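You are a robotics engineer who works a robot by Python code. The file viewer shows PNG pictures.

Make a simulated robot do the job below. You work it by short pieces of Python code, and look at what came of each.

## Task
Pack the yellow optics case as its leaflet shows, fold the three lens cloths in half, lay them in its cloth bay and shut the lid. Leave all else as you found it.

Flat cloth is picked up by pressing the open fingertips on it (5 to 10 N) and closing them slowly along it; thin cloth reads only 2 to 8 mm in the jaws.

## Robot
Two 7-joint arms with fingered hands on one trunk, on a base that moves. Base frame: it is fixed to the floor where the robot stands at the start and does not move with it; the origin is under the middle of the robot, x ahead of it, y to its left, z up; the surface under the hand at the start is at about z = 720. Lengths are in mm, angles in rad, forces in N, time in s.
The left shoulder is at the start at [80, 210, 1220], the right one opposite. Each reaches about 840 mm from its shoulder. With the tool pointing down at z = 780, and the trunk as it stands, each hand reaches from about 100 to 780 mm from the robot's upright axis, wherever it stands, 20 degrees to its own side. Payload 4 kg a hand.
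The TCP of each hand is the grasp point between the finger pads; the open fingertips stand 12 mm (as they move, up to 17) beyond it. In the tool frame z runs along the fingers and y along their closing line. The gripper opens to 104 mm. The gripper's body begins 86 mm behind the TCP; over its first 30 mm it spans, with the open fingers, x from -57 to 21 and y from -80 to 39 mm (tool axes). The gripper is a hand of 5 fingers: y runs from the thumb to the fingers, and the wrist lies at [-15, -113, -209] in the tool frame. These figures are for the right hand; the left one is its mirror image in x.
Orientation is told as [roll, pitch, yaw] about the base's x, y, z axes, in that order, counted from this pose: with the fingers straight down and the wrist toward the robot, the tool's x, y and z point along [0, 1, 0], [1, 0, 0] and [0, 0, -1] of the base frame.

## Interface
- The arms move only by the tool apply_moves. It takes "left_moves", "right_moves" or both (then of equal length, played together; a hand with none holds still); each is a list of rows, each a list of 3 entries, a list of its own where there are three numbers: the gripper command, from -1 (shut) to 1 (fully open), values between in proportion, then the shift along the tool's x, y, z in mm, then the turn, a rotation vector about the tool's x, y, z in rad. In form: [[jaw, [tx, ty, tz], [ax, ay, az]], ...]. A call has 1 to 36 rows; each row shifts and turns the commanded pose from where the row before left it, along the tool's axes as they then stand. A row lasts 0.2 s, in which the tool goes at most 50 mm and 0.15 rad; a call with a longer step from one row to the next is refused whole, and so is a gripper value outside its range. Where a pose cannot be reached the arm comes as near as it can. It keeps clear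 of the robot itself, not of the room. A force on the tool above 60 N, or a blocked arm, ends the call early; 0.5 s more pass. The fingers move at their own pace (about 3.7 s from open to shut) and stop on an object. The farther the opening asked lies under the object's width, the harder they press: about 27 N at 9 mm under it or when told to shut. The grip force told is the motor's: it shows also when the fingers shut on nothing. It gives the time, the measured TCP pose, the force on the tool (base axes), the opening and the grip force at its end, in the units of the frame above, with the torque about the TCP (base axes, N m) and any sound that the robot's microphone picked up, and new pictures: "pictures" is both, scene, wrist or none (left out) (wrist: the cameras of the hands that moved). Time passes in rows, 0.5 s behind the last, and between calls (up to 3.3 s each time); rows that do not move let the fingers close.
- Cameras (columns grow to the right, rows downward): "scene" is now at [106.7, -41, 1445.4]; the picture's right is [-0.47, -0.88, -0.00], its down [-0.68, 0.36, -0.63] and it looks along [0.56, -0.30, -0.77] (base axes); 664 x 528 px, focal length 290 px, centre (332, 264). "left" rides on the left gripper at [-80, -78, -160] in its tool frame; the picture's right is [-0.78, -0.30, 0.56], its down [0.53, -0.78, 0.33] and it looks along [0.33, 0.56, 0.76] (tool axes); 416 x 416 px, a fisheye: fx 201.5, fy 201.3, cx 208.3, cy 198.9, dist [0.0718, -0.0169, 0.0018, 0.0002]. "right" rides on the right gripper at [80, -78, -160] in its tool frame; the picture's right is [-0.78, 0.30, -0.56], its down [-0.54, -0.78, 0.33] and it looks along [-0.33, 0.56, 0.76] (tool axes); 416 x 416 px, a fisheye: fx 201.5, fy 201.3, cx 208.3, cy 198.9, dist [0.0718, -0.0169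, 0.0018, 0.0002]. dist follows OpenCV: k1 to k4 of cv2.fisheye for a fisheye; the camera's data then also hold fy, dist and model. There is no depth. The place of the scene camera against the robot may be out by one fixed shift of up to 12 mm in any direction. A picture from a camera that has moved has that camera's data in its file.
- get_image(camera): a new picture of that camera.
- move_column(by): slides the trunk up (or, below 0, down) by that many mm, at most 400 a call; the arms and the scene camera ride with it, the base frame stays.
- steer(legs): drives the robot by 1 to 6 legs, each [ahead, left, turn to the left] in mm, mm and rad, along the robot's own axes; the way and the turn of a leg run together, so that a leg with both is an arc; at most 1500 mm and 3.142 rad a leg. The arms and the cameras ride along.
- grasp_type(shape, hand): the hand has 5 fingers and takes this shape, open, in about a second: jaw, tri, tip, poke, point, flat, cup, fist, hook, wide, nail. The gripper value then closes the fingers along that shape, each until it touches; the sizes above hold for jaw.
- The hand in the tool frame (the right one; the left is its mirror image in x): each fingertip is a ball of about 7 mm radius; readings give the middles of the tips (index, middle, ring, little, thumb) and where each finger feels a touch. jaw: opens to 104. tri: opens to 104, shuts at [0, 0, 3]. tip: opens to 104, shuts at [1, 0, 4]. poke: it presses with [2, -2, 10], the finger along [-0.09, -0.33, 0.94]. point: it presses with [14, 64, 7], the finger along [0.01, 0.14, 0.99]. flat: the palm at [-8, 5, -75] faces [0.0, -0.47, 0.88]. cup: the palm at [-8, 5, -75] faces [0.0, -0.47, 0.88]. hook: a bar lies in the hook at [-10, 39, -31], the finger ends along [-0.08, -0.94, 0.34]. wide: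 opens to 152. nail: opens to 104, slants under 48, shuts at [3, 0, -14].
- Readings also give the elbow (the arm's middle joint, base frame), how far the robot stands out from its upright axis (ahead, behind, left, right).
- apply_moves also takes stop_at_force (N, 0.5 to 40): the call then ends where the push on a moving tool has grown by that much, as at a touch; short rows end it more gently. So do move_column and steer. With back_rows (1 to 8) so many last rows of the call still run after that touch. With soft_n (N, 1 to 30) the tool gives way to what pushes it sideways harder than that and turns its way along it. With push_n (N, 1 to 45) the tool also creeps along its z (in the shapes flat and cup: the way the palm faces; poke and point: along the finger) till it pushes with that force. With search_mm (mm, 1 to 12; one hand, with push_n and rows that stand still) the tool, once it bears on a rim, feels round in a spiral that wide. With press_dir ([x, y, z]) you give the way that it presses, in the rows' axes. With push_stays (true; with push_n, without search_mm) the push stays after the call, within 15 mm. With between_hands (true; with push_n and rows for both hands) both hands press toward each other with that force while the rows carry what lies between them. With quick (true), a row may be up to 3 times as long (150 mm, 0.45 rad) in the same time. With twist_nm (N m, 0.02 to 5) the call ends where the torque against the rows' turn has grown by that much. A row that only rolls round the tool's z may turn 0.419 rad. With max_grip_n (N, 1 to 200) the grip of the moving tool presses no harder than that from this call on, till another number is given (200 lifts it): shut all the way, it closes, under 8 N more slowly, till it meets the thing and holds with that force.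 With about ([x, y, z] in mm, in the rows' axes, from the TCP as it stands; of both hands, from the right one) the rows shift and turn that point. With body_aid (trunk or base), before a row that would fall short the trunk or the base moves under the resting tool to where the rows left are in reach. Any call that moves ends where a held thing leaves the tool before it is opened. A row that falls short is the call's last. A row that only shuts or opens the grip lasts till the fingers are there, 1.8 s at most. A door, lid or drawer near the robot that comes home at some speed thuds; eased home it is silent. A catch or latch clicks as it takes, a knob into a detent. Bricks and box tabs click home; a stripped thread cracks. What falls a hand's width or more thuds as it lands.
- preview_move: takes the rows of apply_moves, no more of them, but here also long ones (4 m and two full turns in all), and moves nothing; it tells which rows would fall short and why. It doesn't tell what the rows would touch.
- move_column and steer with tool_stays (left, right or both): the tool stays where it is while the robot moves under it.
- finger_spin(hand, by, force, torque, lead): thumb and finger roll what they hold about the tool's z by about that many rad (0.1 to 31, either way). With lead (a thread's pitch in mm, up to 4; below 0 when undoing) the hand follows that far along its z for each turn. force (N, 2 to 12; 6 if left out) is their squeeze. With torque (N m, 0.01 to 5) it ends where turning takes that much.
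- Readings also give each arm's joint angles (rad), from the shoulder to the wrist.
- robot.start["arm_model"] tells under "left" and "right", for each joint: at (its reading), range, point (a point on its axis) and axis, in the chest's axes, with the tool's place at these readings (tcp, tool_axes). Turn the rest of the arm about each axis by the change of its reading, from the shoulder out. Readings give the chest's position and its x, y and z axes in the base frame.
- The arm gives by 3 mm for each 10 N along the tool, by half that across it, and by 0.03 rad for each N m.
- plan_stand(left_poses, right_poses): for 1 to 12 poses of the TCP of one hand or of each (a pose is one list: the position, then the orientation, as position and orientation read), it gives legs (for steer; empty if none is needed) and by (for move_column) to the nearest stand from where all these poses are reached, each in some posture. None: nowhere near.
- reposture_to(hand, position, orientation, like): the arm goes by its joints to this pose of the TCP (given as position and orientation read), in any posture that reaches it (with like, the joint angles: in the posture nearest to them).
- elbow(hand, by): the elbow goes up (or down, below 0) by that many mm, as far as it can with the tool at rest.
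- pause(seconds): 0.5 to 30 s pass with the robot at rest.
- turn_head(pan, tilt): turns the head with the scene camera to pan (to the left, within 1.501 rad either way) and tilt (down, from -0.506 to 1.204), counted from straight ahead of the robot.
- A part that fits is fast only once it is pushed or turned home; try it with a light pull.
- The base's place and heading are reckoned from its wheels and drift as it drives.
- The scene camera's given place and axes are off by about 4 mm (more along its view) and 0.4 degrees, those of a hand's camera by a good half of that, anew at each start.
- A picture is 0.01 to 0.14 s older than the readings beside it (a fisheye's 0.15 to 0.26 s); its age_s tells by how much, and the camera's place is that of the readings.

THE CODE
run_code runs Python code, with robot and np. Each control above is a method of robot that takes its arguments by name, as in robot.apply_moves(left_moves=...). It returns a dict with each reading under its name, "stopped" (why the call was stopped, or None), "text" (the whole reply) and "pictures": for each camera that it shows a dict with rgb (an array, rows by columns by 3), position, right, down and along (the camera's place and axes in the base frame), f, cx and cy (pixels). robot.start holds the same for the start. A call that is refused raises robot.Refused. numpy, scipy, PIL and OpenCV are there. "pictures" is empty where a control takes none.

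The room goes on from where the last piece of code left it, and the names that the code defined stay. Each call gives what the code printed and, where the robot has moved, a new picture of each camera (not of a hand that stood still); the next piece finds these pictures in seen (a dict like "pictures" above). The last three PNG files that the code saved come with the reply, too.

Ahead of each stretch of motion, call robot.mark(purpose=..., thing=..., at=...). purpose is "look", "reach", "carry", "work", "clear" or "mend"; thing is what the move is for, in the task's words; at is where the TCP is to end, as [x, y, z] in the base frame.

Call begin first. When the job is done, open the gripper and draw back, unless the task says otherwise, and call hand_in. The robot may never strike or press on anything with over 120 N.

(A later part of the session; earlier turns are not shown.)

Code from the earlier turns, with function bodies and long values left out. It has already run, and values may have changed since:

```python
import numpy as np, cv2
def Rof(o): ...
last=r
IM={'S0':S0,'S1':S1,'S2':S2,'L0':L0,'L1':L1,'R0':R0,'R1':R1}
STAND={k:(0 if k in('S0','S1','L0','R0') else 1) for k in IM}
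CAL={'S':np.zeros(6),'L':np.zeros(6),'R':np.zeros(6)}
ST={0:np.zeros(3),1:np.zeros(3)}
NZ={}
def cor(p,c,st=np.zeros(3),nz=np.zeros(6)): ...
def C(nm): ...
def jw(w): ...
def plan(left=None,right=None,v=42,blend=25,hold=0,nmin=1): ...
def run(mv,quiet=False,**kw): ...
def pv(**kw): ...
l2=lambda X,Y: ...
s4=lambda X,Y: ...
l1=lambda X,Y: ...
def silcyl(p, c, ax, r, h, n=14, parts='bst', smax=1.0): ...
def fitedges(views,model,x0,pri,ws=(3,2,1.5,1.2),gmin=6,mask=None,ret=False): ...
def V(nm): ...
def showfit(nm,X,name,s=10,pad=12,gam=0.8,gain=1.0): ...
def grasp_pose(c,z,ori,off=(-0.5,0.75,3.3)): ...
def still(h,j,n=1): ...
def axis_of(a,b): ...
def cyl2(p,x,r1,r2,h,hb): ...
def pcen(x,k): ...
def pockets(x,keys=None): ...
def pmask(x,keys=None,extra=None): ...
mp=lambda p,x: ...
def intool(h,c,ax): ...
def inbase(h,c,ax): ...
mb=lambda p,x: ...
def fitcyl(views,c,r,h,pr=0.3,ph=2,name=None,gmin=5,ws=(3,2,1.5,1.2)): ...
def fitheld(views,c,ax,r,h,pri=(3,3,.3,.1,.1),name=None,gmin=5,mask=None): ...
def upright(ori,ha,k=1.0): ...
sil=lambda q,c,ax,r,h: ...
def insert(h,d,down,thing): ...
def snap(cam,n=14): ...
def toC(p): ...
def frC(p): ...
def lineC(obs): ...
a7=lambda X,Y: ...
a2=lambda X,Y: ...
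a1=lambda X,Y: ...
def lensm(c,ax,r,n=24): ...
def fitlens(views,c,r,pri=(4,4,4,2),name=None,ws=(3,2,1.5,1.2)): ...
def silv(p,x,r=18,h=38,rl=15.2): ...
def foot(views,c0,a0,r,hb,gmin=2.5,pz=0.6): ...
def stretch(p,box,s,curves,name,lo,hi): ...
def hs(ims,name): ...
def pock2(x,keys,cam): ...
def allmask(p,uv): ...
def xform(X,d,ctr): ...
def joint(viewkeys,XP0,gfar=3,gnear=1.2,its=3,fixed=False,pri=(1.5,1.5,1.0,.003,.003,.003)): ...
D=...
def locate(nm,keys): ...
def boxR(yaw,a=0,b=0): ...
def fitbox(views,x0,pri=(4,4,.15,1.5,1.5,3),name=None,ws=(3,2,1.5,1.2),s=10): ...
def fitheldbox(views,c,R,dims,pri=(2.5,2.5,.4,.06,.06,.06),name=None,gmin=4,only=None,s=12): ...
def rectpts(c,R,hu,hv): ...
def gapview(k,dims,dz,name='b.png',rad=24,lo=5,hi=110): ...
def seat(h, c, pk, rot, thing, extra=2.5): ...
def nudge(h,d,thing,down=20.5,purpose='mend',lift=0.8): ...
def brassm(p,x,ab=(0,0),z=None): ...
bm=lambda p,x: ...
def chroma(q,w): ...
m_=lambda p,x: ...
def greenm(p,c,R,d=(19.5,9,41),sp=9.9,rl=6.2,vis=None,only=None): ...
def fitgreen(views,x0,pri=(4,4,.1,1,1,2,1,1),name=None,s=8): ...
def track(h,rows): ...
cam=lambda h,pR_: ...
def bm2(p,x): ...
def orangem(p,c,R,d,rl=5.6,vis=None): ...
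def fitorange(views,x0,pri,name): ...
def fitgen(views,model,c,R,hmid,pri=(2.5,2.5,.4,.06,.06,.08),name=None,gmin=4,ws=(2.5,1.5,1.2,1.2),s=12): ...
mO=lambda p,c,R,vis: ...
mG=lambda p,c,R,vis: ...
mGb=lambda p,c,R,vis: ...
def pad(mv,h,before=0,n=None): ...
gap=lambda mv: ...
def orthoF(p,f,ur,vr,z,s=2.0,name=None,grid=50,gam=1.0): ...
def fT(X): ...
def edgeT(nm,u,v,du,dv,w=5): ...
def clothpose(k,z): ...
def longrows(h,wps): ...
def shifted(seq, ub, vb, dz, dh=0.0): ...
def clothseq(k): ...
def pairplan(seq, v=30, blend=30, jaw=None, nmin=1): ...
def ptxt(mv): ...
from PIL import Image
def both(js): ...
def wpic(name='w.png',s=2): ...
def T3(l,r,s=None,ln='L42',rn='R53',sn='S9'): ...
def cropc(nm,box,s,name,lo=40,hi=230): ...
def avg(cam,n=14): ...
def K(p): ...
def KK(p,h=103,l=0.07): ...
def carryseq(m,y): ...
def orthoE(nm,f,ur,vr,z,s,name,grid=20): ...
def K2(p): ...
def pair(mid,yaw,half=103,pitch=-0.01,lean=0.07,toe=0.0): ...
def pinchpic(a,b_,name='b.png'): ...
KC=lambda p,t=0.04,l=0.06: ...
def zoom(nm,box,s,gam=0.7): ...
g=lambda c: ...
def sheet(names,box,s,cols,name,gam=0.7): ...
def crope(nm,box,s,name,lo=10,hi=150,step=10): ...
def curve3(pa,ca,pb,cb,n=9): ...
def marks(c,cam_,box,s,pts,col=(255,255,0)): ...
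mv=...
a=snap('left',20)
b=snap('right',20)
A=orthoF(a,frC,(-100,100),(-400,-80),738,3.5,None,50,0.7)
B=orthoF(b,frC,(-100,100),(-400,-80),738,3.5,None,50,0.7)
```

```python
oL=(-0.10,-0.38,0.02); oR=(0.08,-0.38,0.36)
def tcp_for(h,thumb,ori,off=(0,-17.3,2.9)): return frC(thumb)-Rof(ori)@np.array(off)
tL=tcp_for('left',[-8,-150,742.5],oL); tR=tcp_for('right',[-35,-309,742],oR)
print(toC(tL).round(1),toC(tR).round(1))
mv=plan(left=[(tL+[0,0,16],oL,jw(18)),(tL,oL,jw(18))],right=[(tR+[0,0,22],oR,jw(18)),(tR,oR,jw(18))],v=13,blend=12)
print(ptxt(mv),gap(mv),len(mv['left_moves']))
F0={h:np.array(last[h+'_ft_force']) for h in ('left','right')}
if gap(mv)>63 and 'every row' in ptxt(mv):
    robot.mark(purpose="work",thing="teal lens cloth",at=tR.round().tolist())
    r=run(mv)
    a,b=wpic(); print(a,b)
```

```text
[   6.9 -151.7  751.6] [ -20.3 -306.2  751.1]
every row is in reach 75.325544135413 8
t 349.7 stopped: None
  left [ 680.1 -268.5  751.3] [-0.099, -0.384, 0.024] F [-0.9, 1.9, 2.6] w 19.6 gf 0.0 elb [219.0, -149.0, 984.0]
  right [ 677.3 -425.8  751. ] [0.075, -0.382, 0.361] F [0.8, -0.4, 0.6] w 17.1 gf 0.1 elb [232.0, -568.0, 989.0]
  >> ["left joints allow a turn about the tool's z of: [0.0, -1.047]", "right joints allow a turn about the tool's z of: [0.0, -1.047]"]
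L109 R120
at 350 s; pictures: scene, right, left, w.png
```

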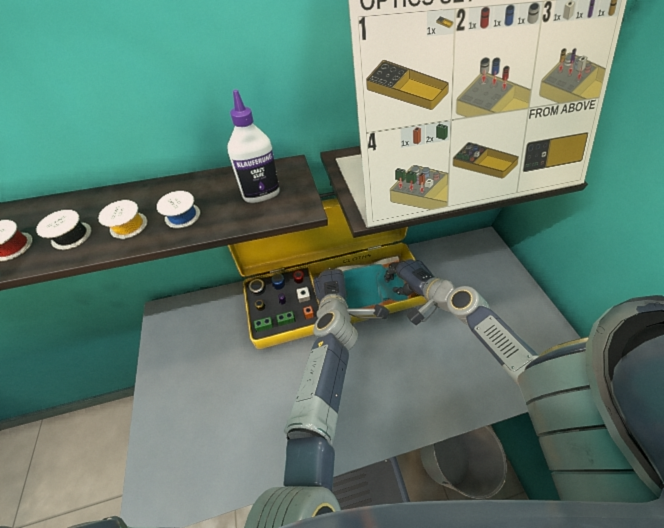

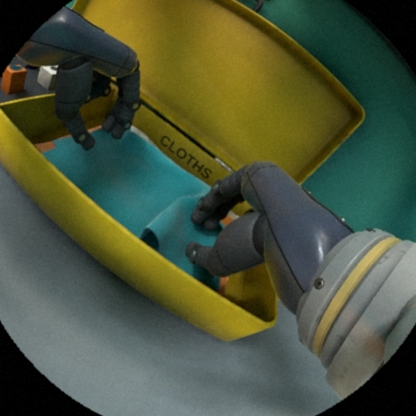

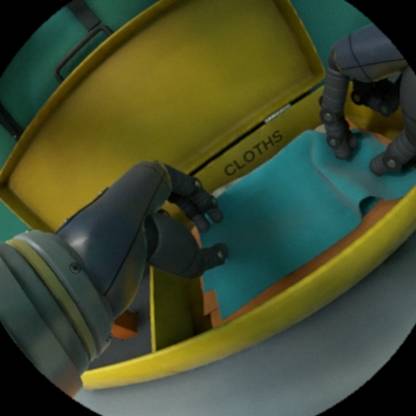

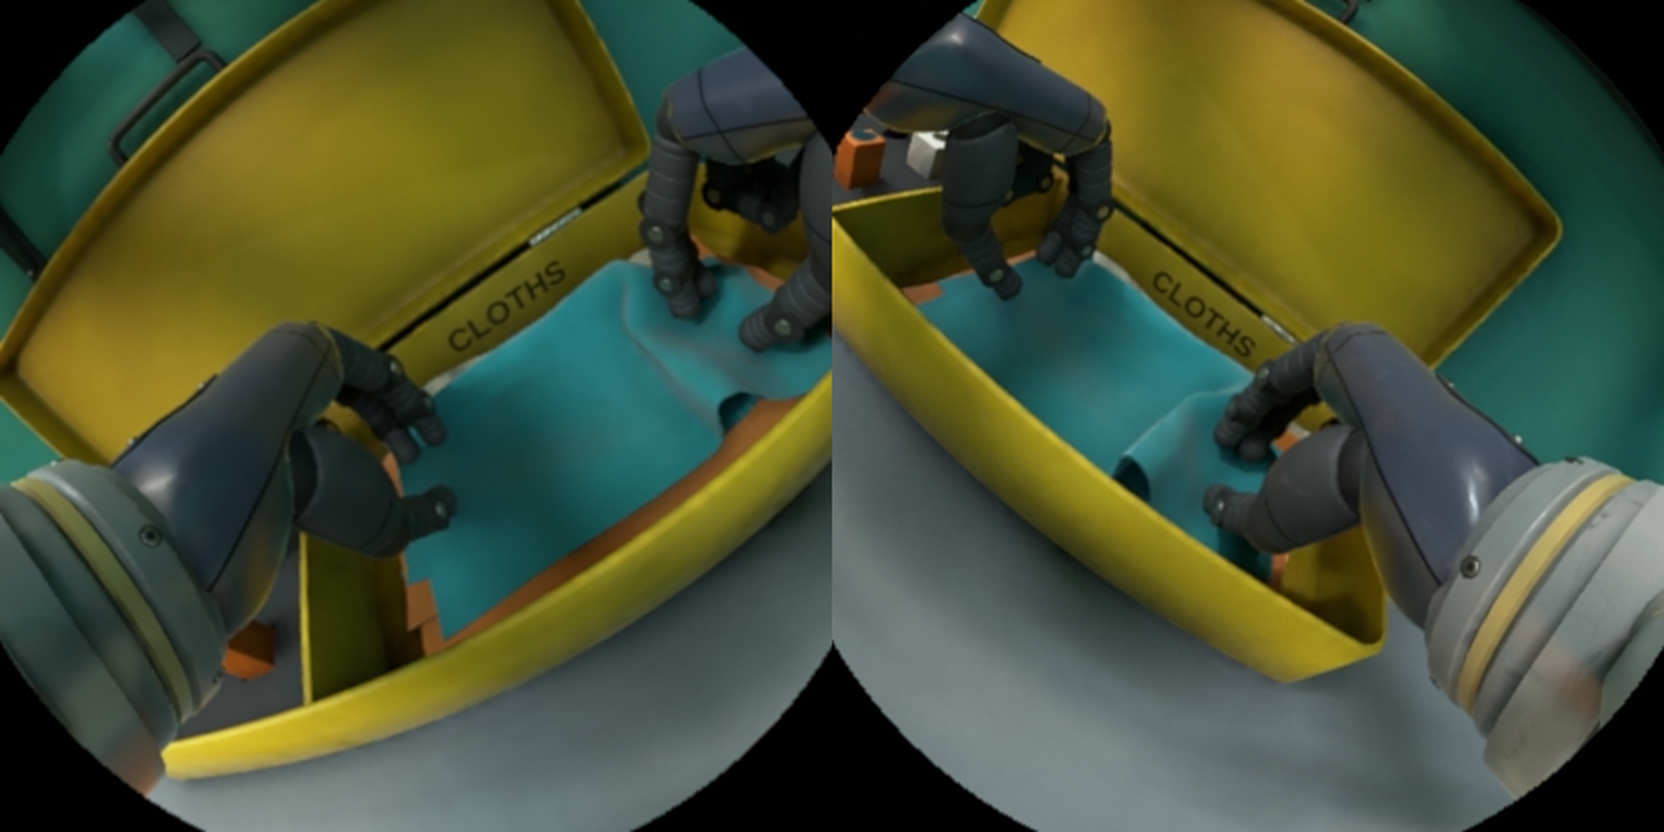

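```python
L0=snap('left',12); R0=snap('right',12)
tL=frC([19,-147,751.3]); tR=frC([-15,-318,750.5])
mv=plan(left=[(tL,oL,jw(18))],right=[(tR,oR,jw(18))],v=5)
print(ptxt(mv),len(mv['left_moves']))
r=run(mv)
a=snap('left',12); b=snap('right',12); print(a,b)
A=orthoF(L0,frC,(-90,100),(-380,-95),736,3.2,None,50,0.7); B=orthoF(a,frC,(-90,100),(-380,-95),736,3.2,None,50,0.7)
C=orthoF(R0,frC,(-90,100),(-380,-95),736,3.2,None,50,0.7); D=orthoF(b,frC,(-90,100),(-380,-95),736,3.2,None,50,0.7)
Image.fromarray(np.vstack([np.hstack([A,C]),np.hstack([B,D])])).save('a.png')
```

```text
every row is in reach 4
t 350.9 stopped: None
  left [ 691.5 -261.4  752.1] [-0.099, -0.382, 0.017] F [-0.8, 0.5, 0.4] w 19.6 gf 0.1 elb [228.0, -153.0, 987.0]
  right [ 683.7 -435.9  750.8] [0.079, -0.382, 0.361] F [-0.7, -0.1, 0.8] w 17.1 gf 0.1 elb [237.0, -568.0, 988.0]
  >> ["left joints allow a turn about the tool's z of: [0.0, -0.873]", "right joints allow a turn about the tool's z of: [0.0, -1.047]"]
L111 R122
Traceback (most recent call last):
  File "code228", line 8, in <module>
    C=orthoF(R0,frC,(-90,100),(-380,-95),736,3.2,None,50,0.7); D=orthoF(b,frC,(-90,100),(-380,-95),736,3.2,None,50,0.7)
                                                                 ~~~~~~^^^^^^^^^^^^^^^^^^^^^^^^^^^^^^^^^^^^^^^^^^^^^^^^
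  File "code91", line 7, in orthoF
    if isinstance(p,str): p=V(p)
                            ~^^^
  File "code24", line 46, in V
    prep(IM[nm]); return C(nm)
                         ~^^^^
TypeError: 'numpy.ndarray' object is not callable
at 351 s; pictures: scene, right, left
```

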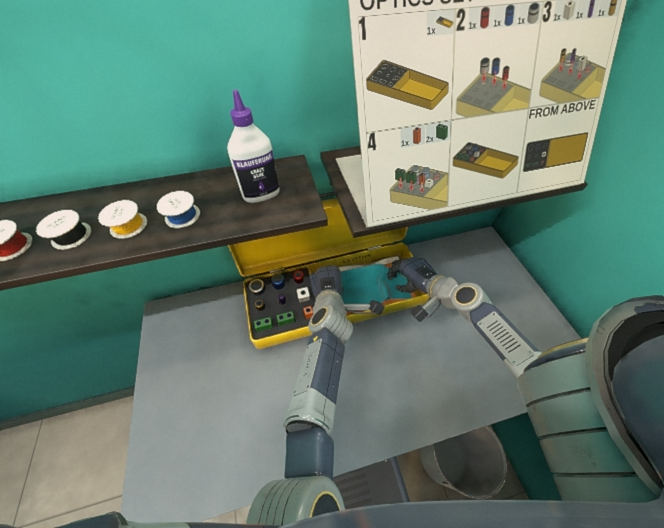

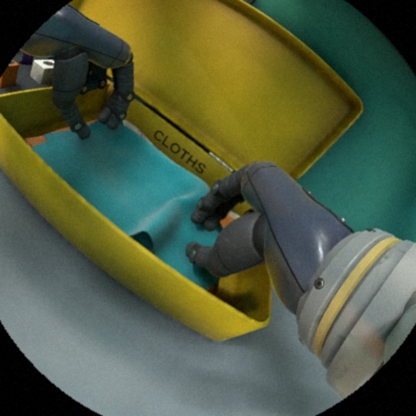

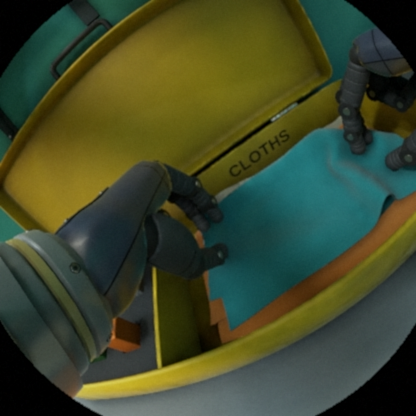

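```python
def C(nm): return cor(IM[nm],CAL[nm[0]],ST[STAND[nm]],NZ.get(nm,np.zeros(6)))
def quad(names,name='a.png',z=736):
    t_=[orthoF(n_,frC,(-90,100),(-380,-95),z,3.2,None,50,0.7) for n_ in names]
    Image.fromarray(np.vstack([np.hstack(t_[i:i+2]) for i in range(0,len(t_),2)])).save(name)
quad(['L110','R121','L111','R122'])
```

```text
at 351 s; pictures: a.png
```

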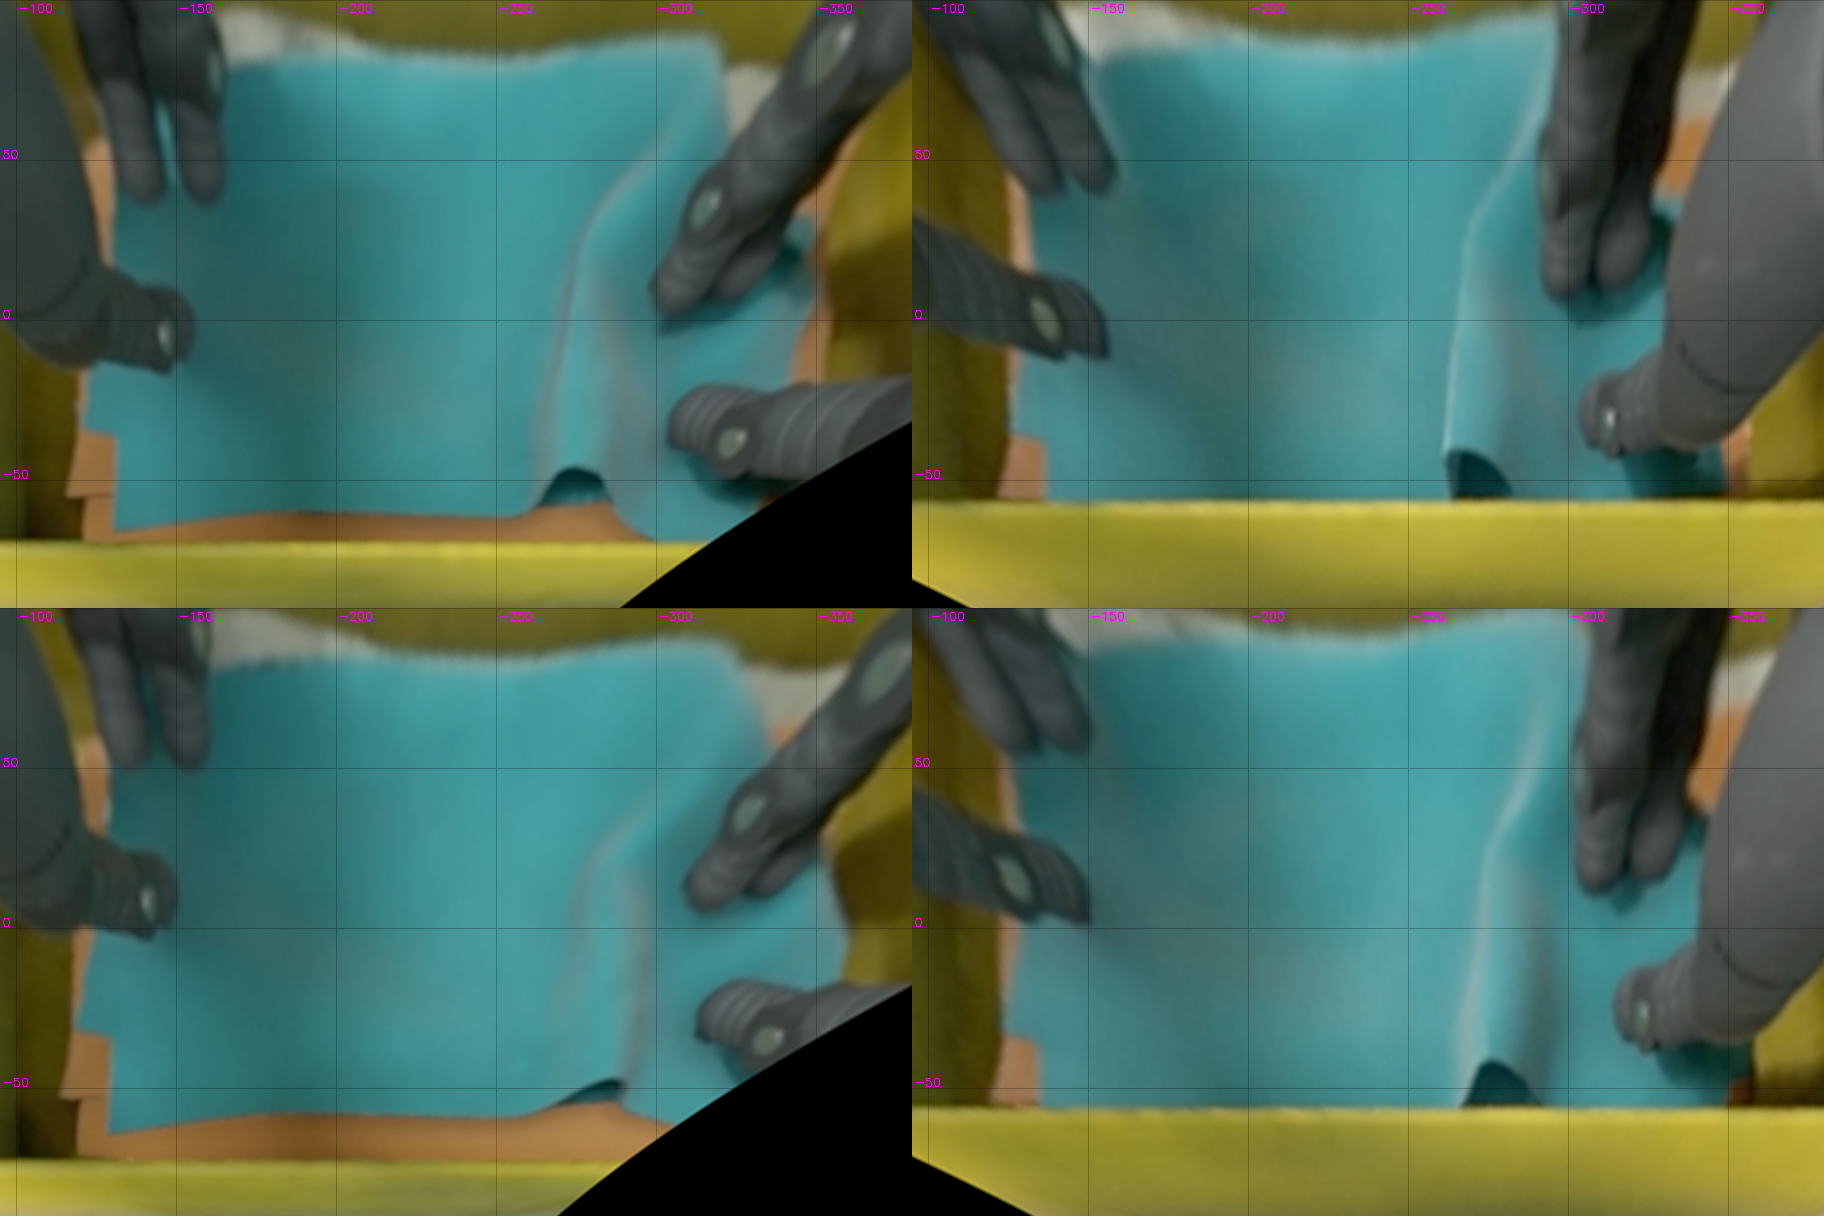

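```python
tL=frC([17,-147,747.8]); tR=frC([-9,-326,750.5])
mv=plan(left=[(tL,oL,jw(18))],right=[(tR,oR,jw(18))],v=4,hold=2)
print(ptxt(mv),len(mv['left_moves']))
r=run(mv)
a=snap('left',12); b=snap('right',12); print(a,b)
quad([a,b])
```

```text
every row is in reach 6
t 352.2 stopped: None
  left [ 689.1 -262.1  747.5] [-0.098, -0.374, 0.016] F [-0.4, 2.1, 2.3] w 19.6 gf 0.0 elb [228.0, -153.0, 987.0]
  right [ 690.5 -442.5  750.2] [0.08, -0.381, 0.361] F [-2.0, 0.5, -0.4] w 17.2 gf 0.0 elb [243.0, -568.0, 987.0]
  >> ["left joints allow a turn about the tool's z of: [0.0, -0.873]", "right joints allow a turn about the tool's z of: [0.0, -0.873]"]
L112 R123
at 352 s; pictures: scene, right, left, a.png
```

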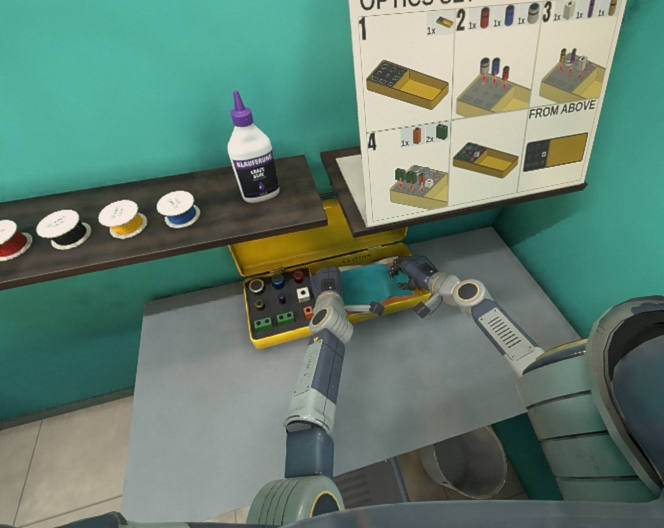

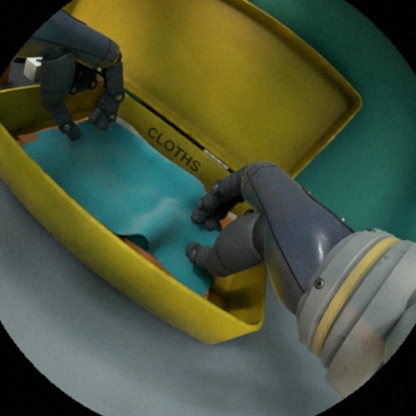

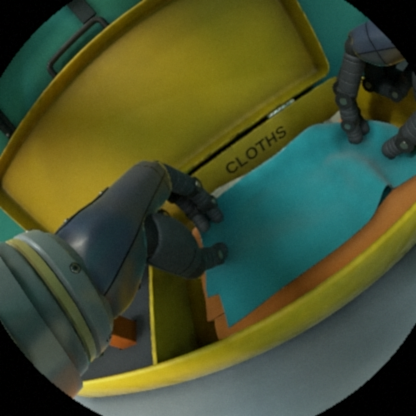

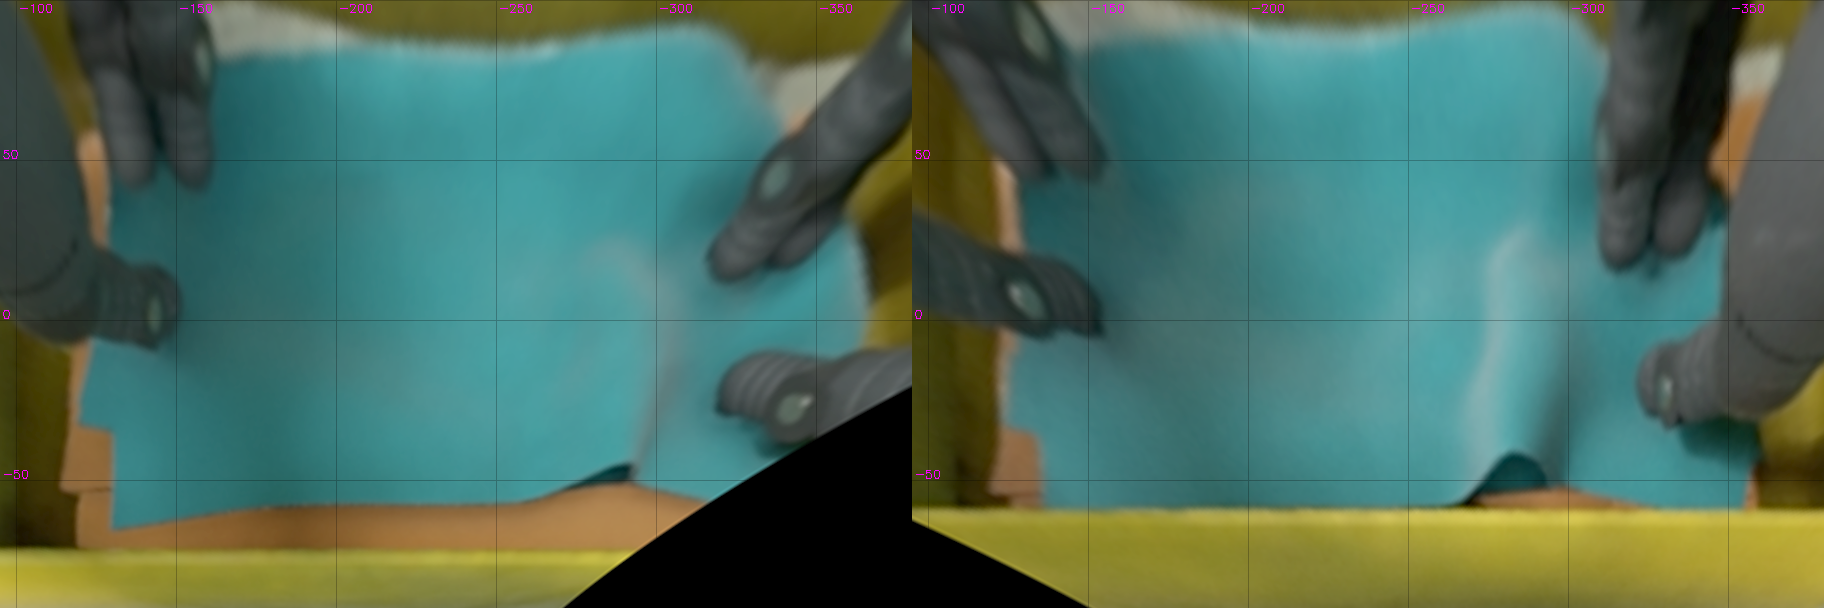

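```python
tL=frC([27,-143.5,747.0])
mv=plan(left=[(tL,oL,jw(18))],v=4)
print(ptxt(mv),len(mv['left_moves']))
robot.mark(purpose="work",thing="teal lens cloth",at=tL.round().tolist())
r=run(mv)
a=snap('left',12); b=snap('right',12); print(a,b)
quad([a,b])
```

```text
every row is in reach 4
t 353.5 stopped: None
  left [ 697.8 -257.4  747.7] [-0.098, -0.379, 0.024] F [-2.9, 0.8, 3.6] w 17.8 gf 0.0 elb [236.0, -154.0, 988.0]
  >> ["left joints allow a turn about the tool's z of: [0.0, -0.873]"]
L113 R124
at 354 s; pictures: scene, left, a.png
```

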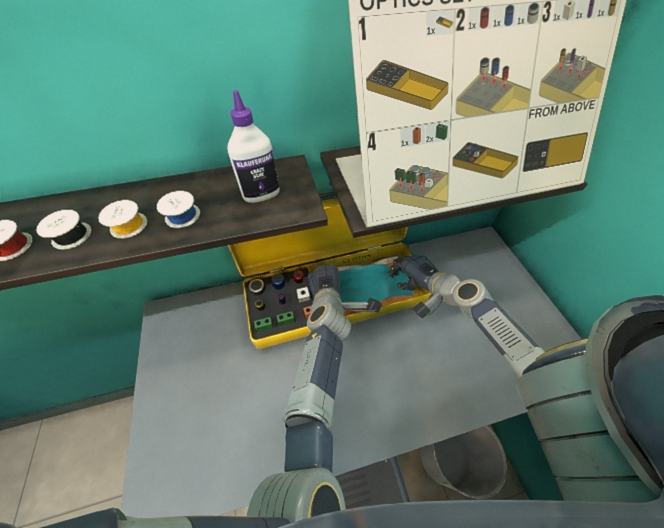

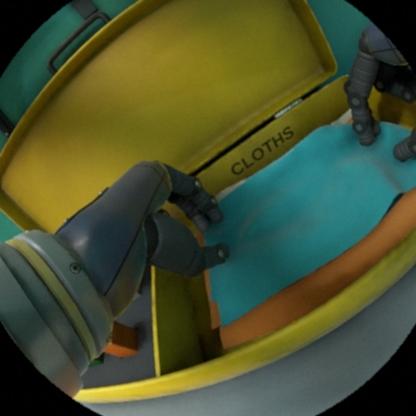

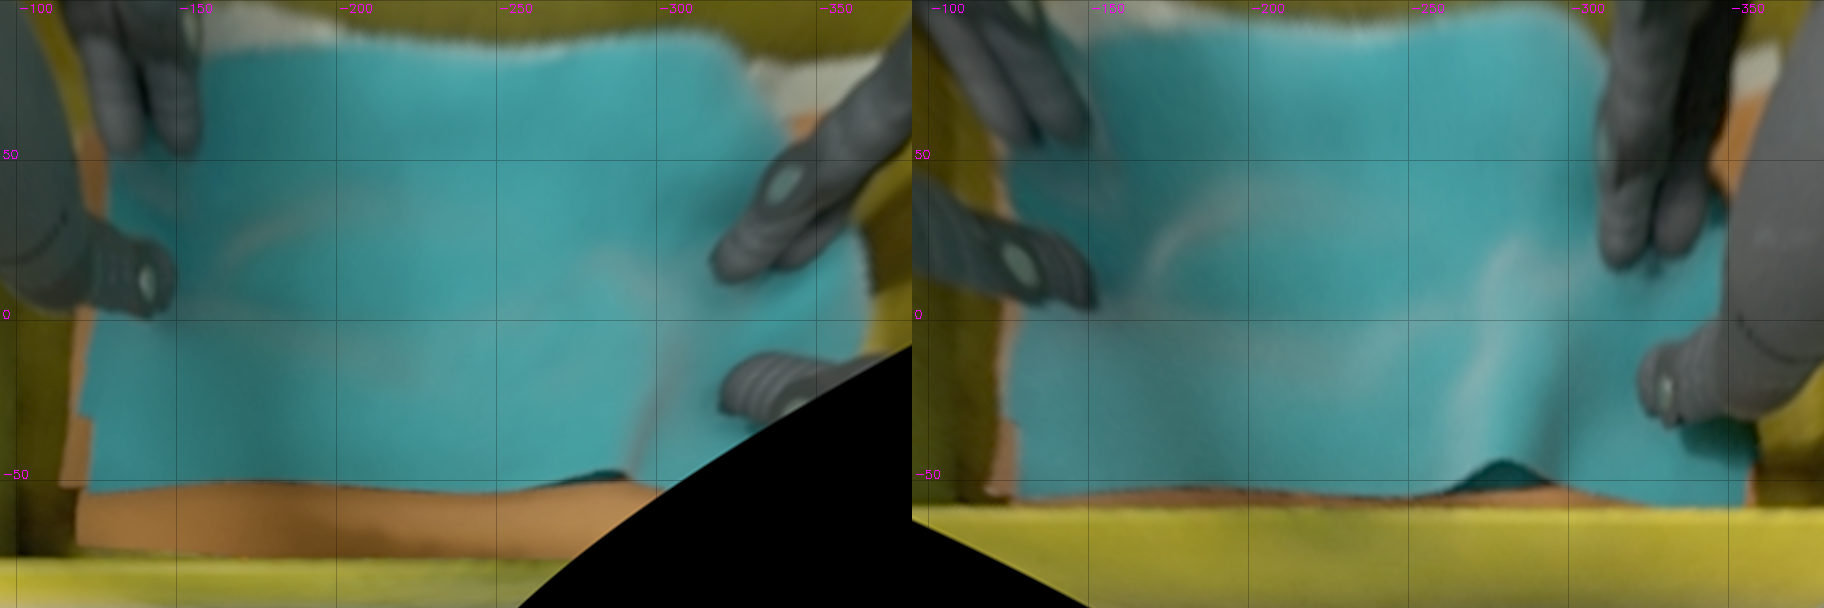

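```python
tL=frC([36,-142.5,748.0])
mv=plan(left=[(tL,(-0.10,-0.385,0.02),jw(18))],v=4)
print(ptxt(mv),len(mv['left_moves']))
robot.mark(purpose="work",thing="teal lens cloth",at=tL.round().tolist())
r=run(mv)
robot.mark(purpose="clear",thing="teal lens cloth",at=frC([-5,-322,815]).round().tolist())
mv=plan(left=[(frC([35,-142,768]),(-0.10,-0.385,0.02),jw(18)),(frC([10,-135,815]),(-0.08,-0.42,0.05),jw(18))],right=[(frC([-9,-326,772]),oR,jw(18)),(frC([-5,-322,815]),(0.07,-0.45,0.30),jw(18))],v=18,blend=12)
print(ptxt(mv),gap(mv))
r=run(mv)
a=snap('left',16); b=snap('right',16); print(a,b)
A_=orthoF(a,frC,(-100,100),(-400,-80),737,3.5,None,50,0.7); B_=orthoF(b,frC,(-100,100),(-400,-80),737,3.5,None,50,0.7)
Image.fromarray(np.vstack([A_,B_])).save('a.png')
Image.fromarray(np.hstack([IM[a]['rgb'],IM[b]['rgb']])).resize((1664,832),Image.LANCZOS).save('w.png')
```

```text
every row is in reach 4
t 354.8 stopped: None
  left [ 707.5 -254.3  747.7] [-0.098, -0.386, 0.016] F [0.0, 1.3, 1.5] w 15.7 gf 0.1 elb [244.0, -155.0, 989.0]
  >> ["left joints allow a turn about the tool's z of: [0.0, -0.698]"]
every row is in reach 90.0766423439201
t 356.6 stopped: None
  left [ 680.  -250.7  814.6] [-0.087, -0.422, 0.051] F [-0.6, 2.2, -0.7] w 18.6 gf 0.0 elb [198.0, -156.0, 990.0]
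  right [ 694.8 -438.7  815.2] [0.072, -0.45, 0.302] F [0.0, 0.4, -1.3] w 17.2 gf 0.2 elb [227.0, -581.0, 999.0]
  >> ["left joints allow a turn about the tool's z of: [0.0, -1.396]", "right joints allow a turn about the tool's z of: [2.793, 0.0]"]
L114 R125
at 357 s; pictures: scene, right, left, a.png, w.png
```

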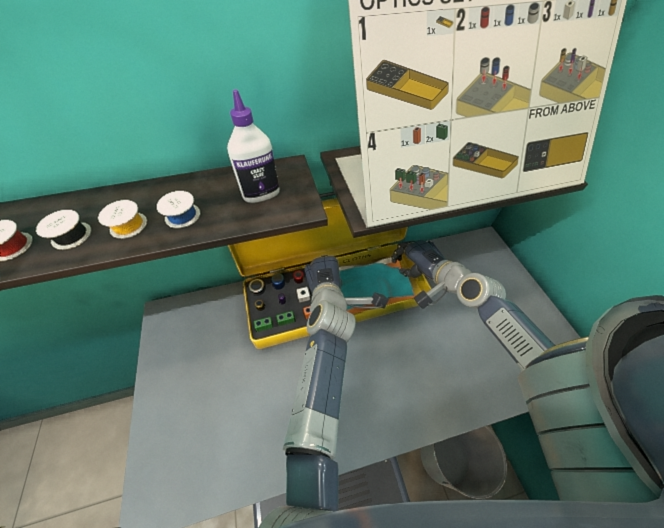

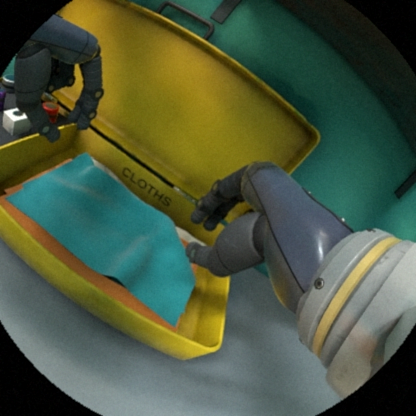

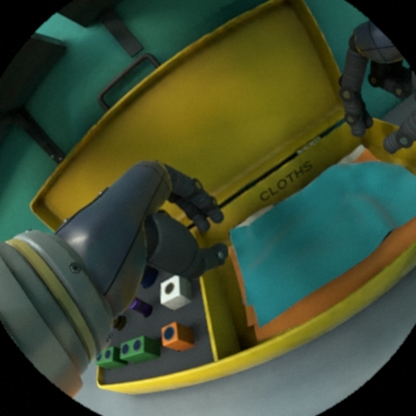

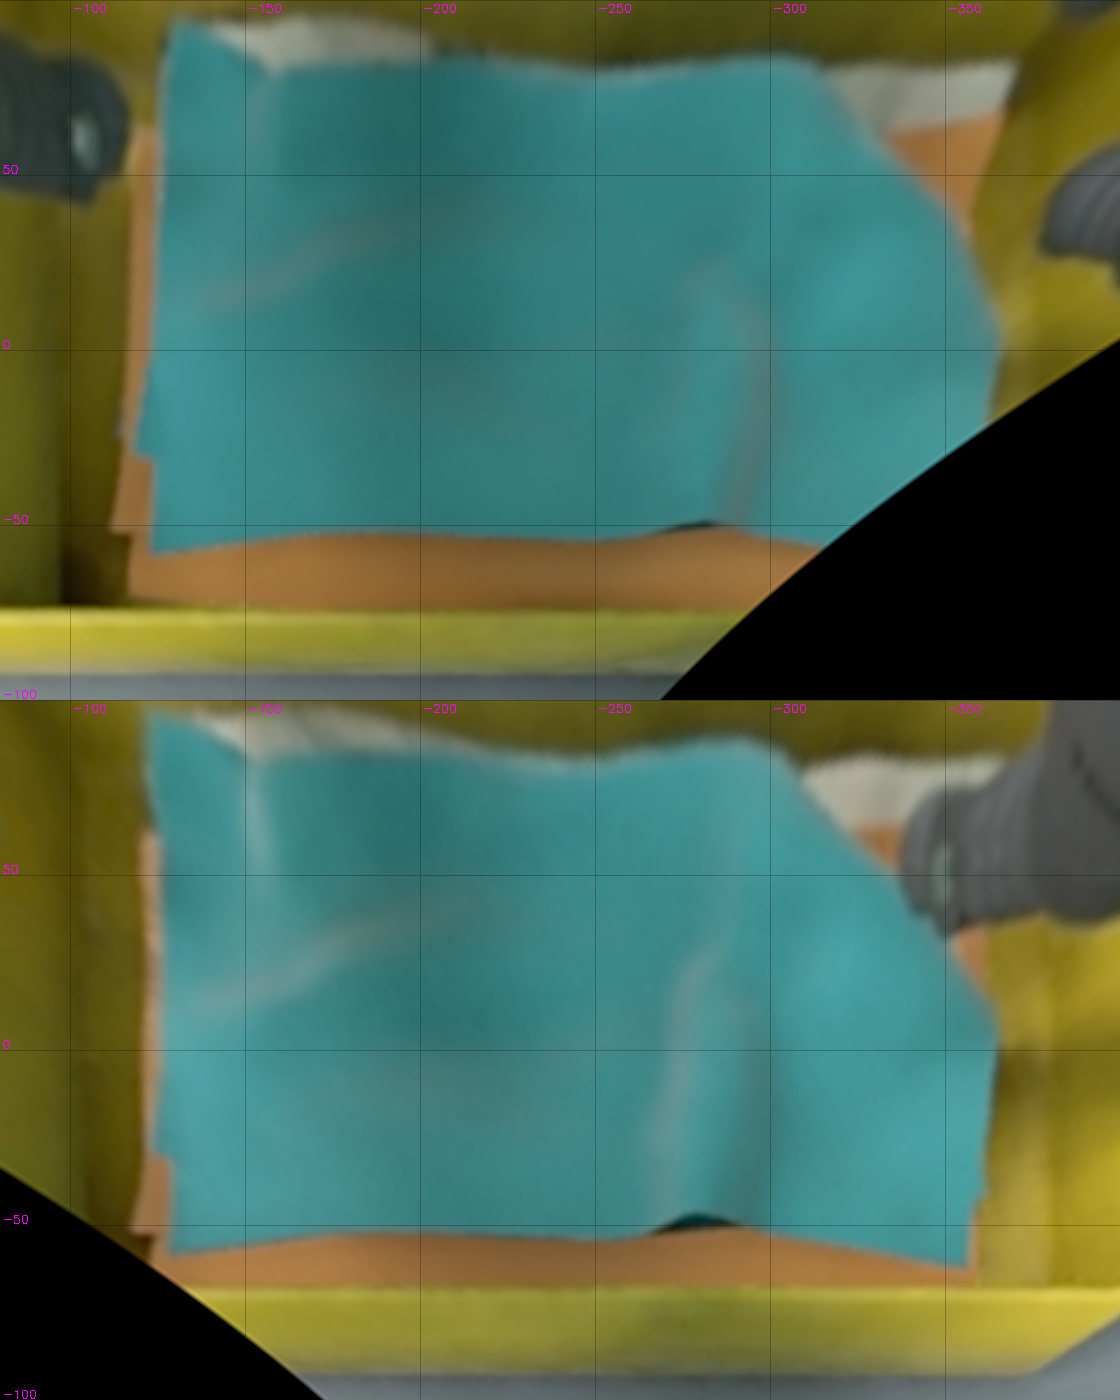

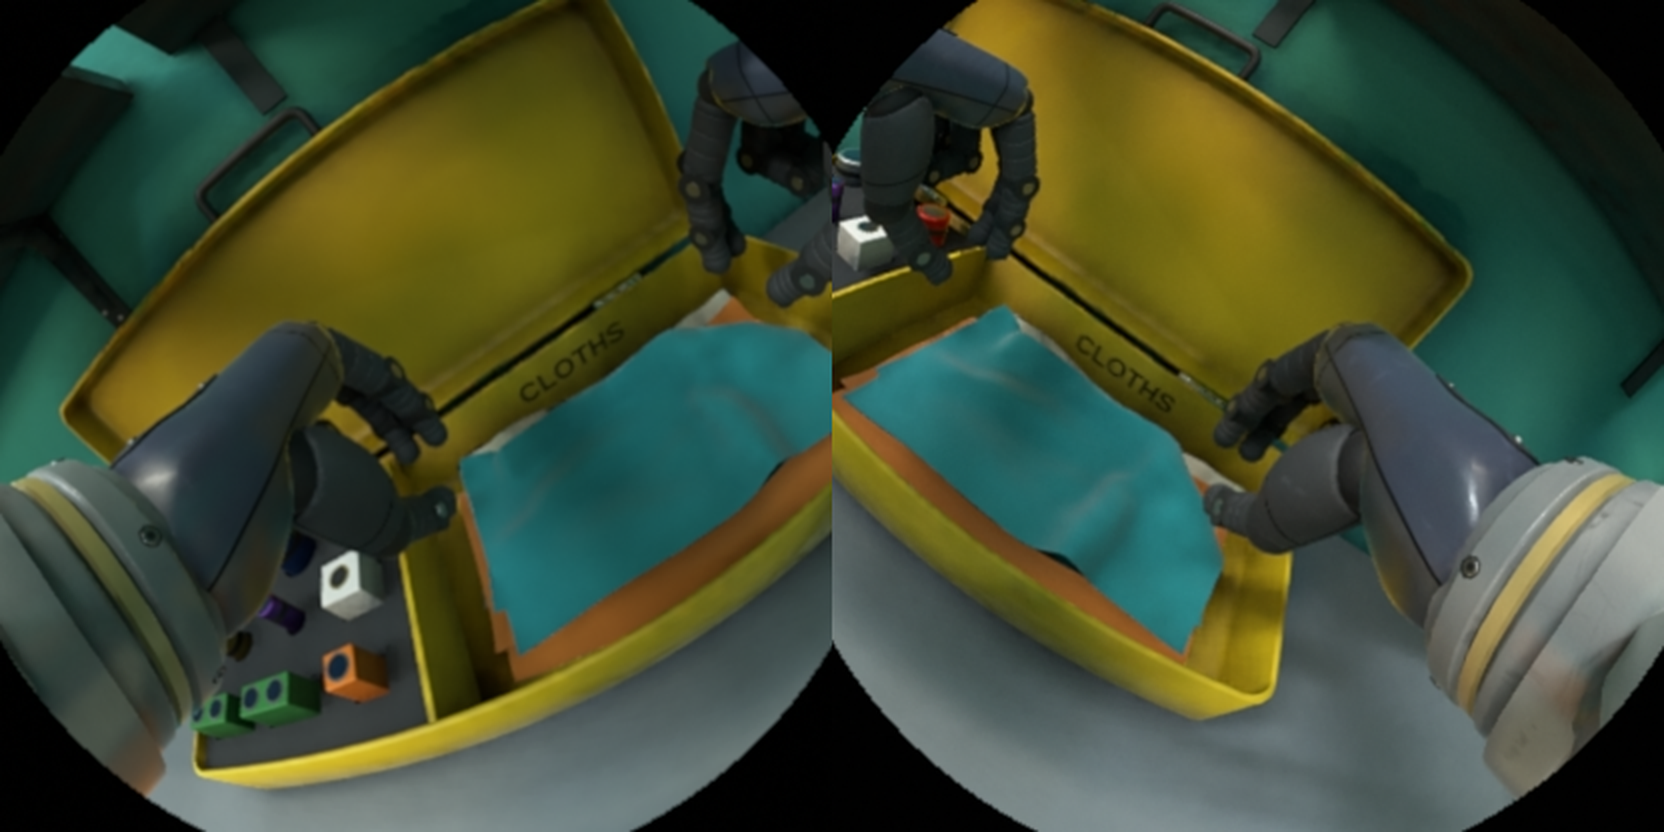

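```python
t1=crope('L114',(85,40,175,125),9,None,0,120); t2=crope('R125',(145,0,235,85),9,None,0,120)
Image.fromarray(np.hstack([t1,t2])).save('a.png')
t1=crope('L104',(105,110,185,185),10,None,0,120); t2=crope('R115',(145,15,225,90),10,None,0,120)
Image.fromarray(np.hstack([t1,t2])).save('b.png')
t1=crope('L96',(130,70,230,165),8,None,0,120); t2=crope('R102',(205,0,305,95),8,None,0,120)
Image.fromarray(np.hstack([t1,t2])).save('c.png')
for n_ in ('L114','R125','L104','R115','L96','R102'): print(n_,toC(V(n_)['position']).round())
```

```text
L114 [-135. -184.  933.]
R125 [-157. -278.  931.]
L104 [-174. -212. 1056.]
R115 [-181. -293. 1028.]
L96 [ -84. -177.  999.]
R102 [-122. -259.  930.]
at 357 s; pictures: a.png, b.png, c.png
```

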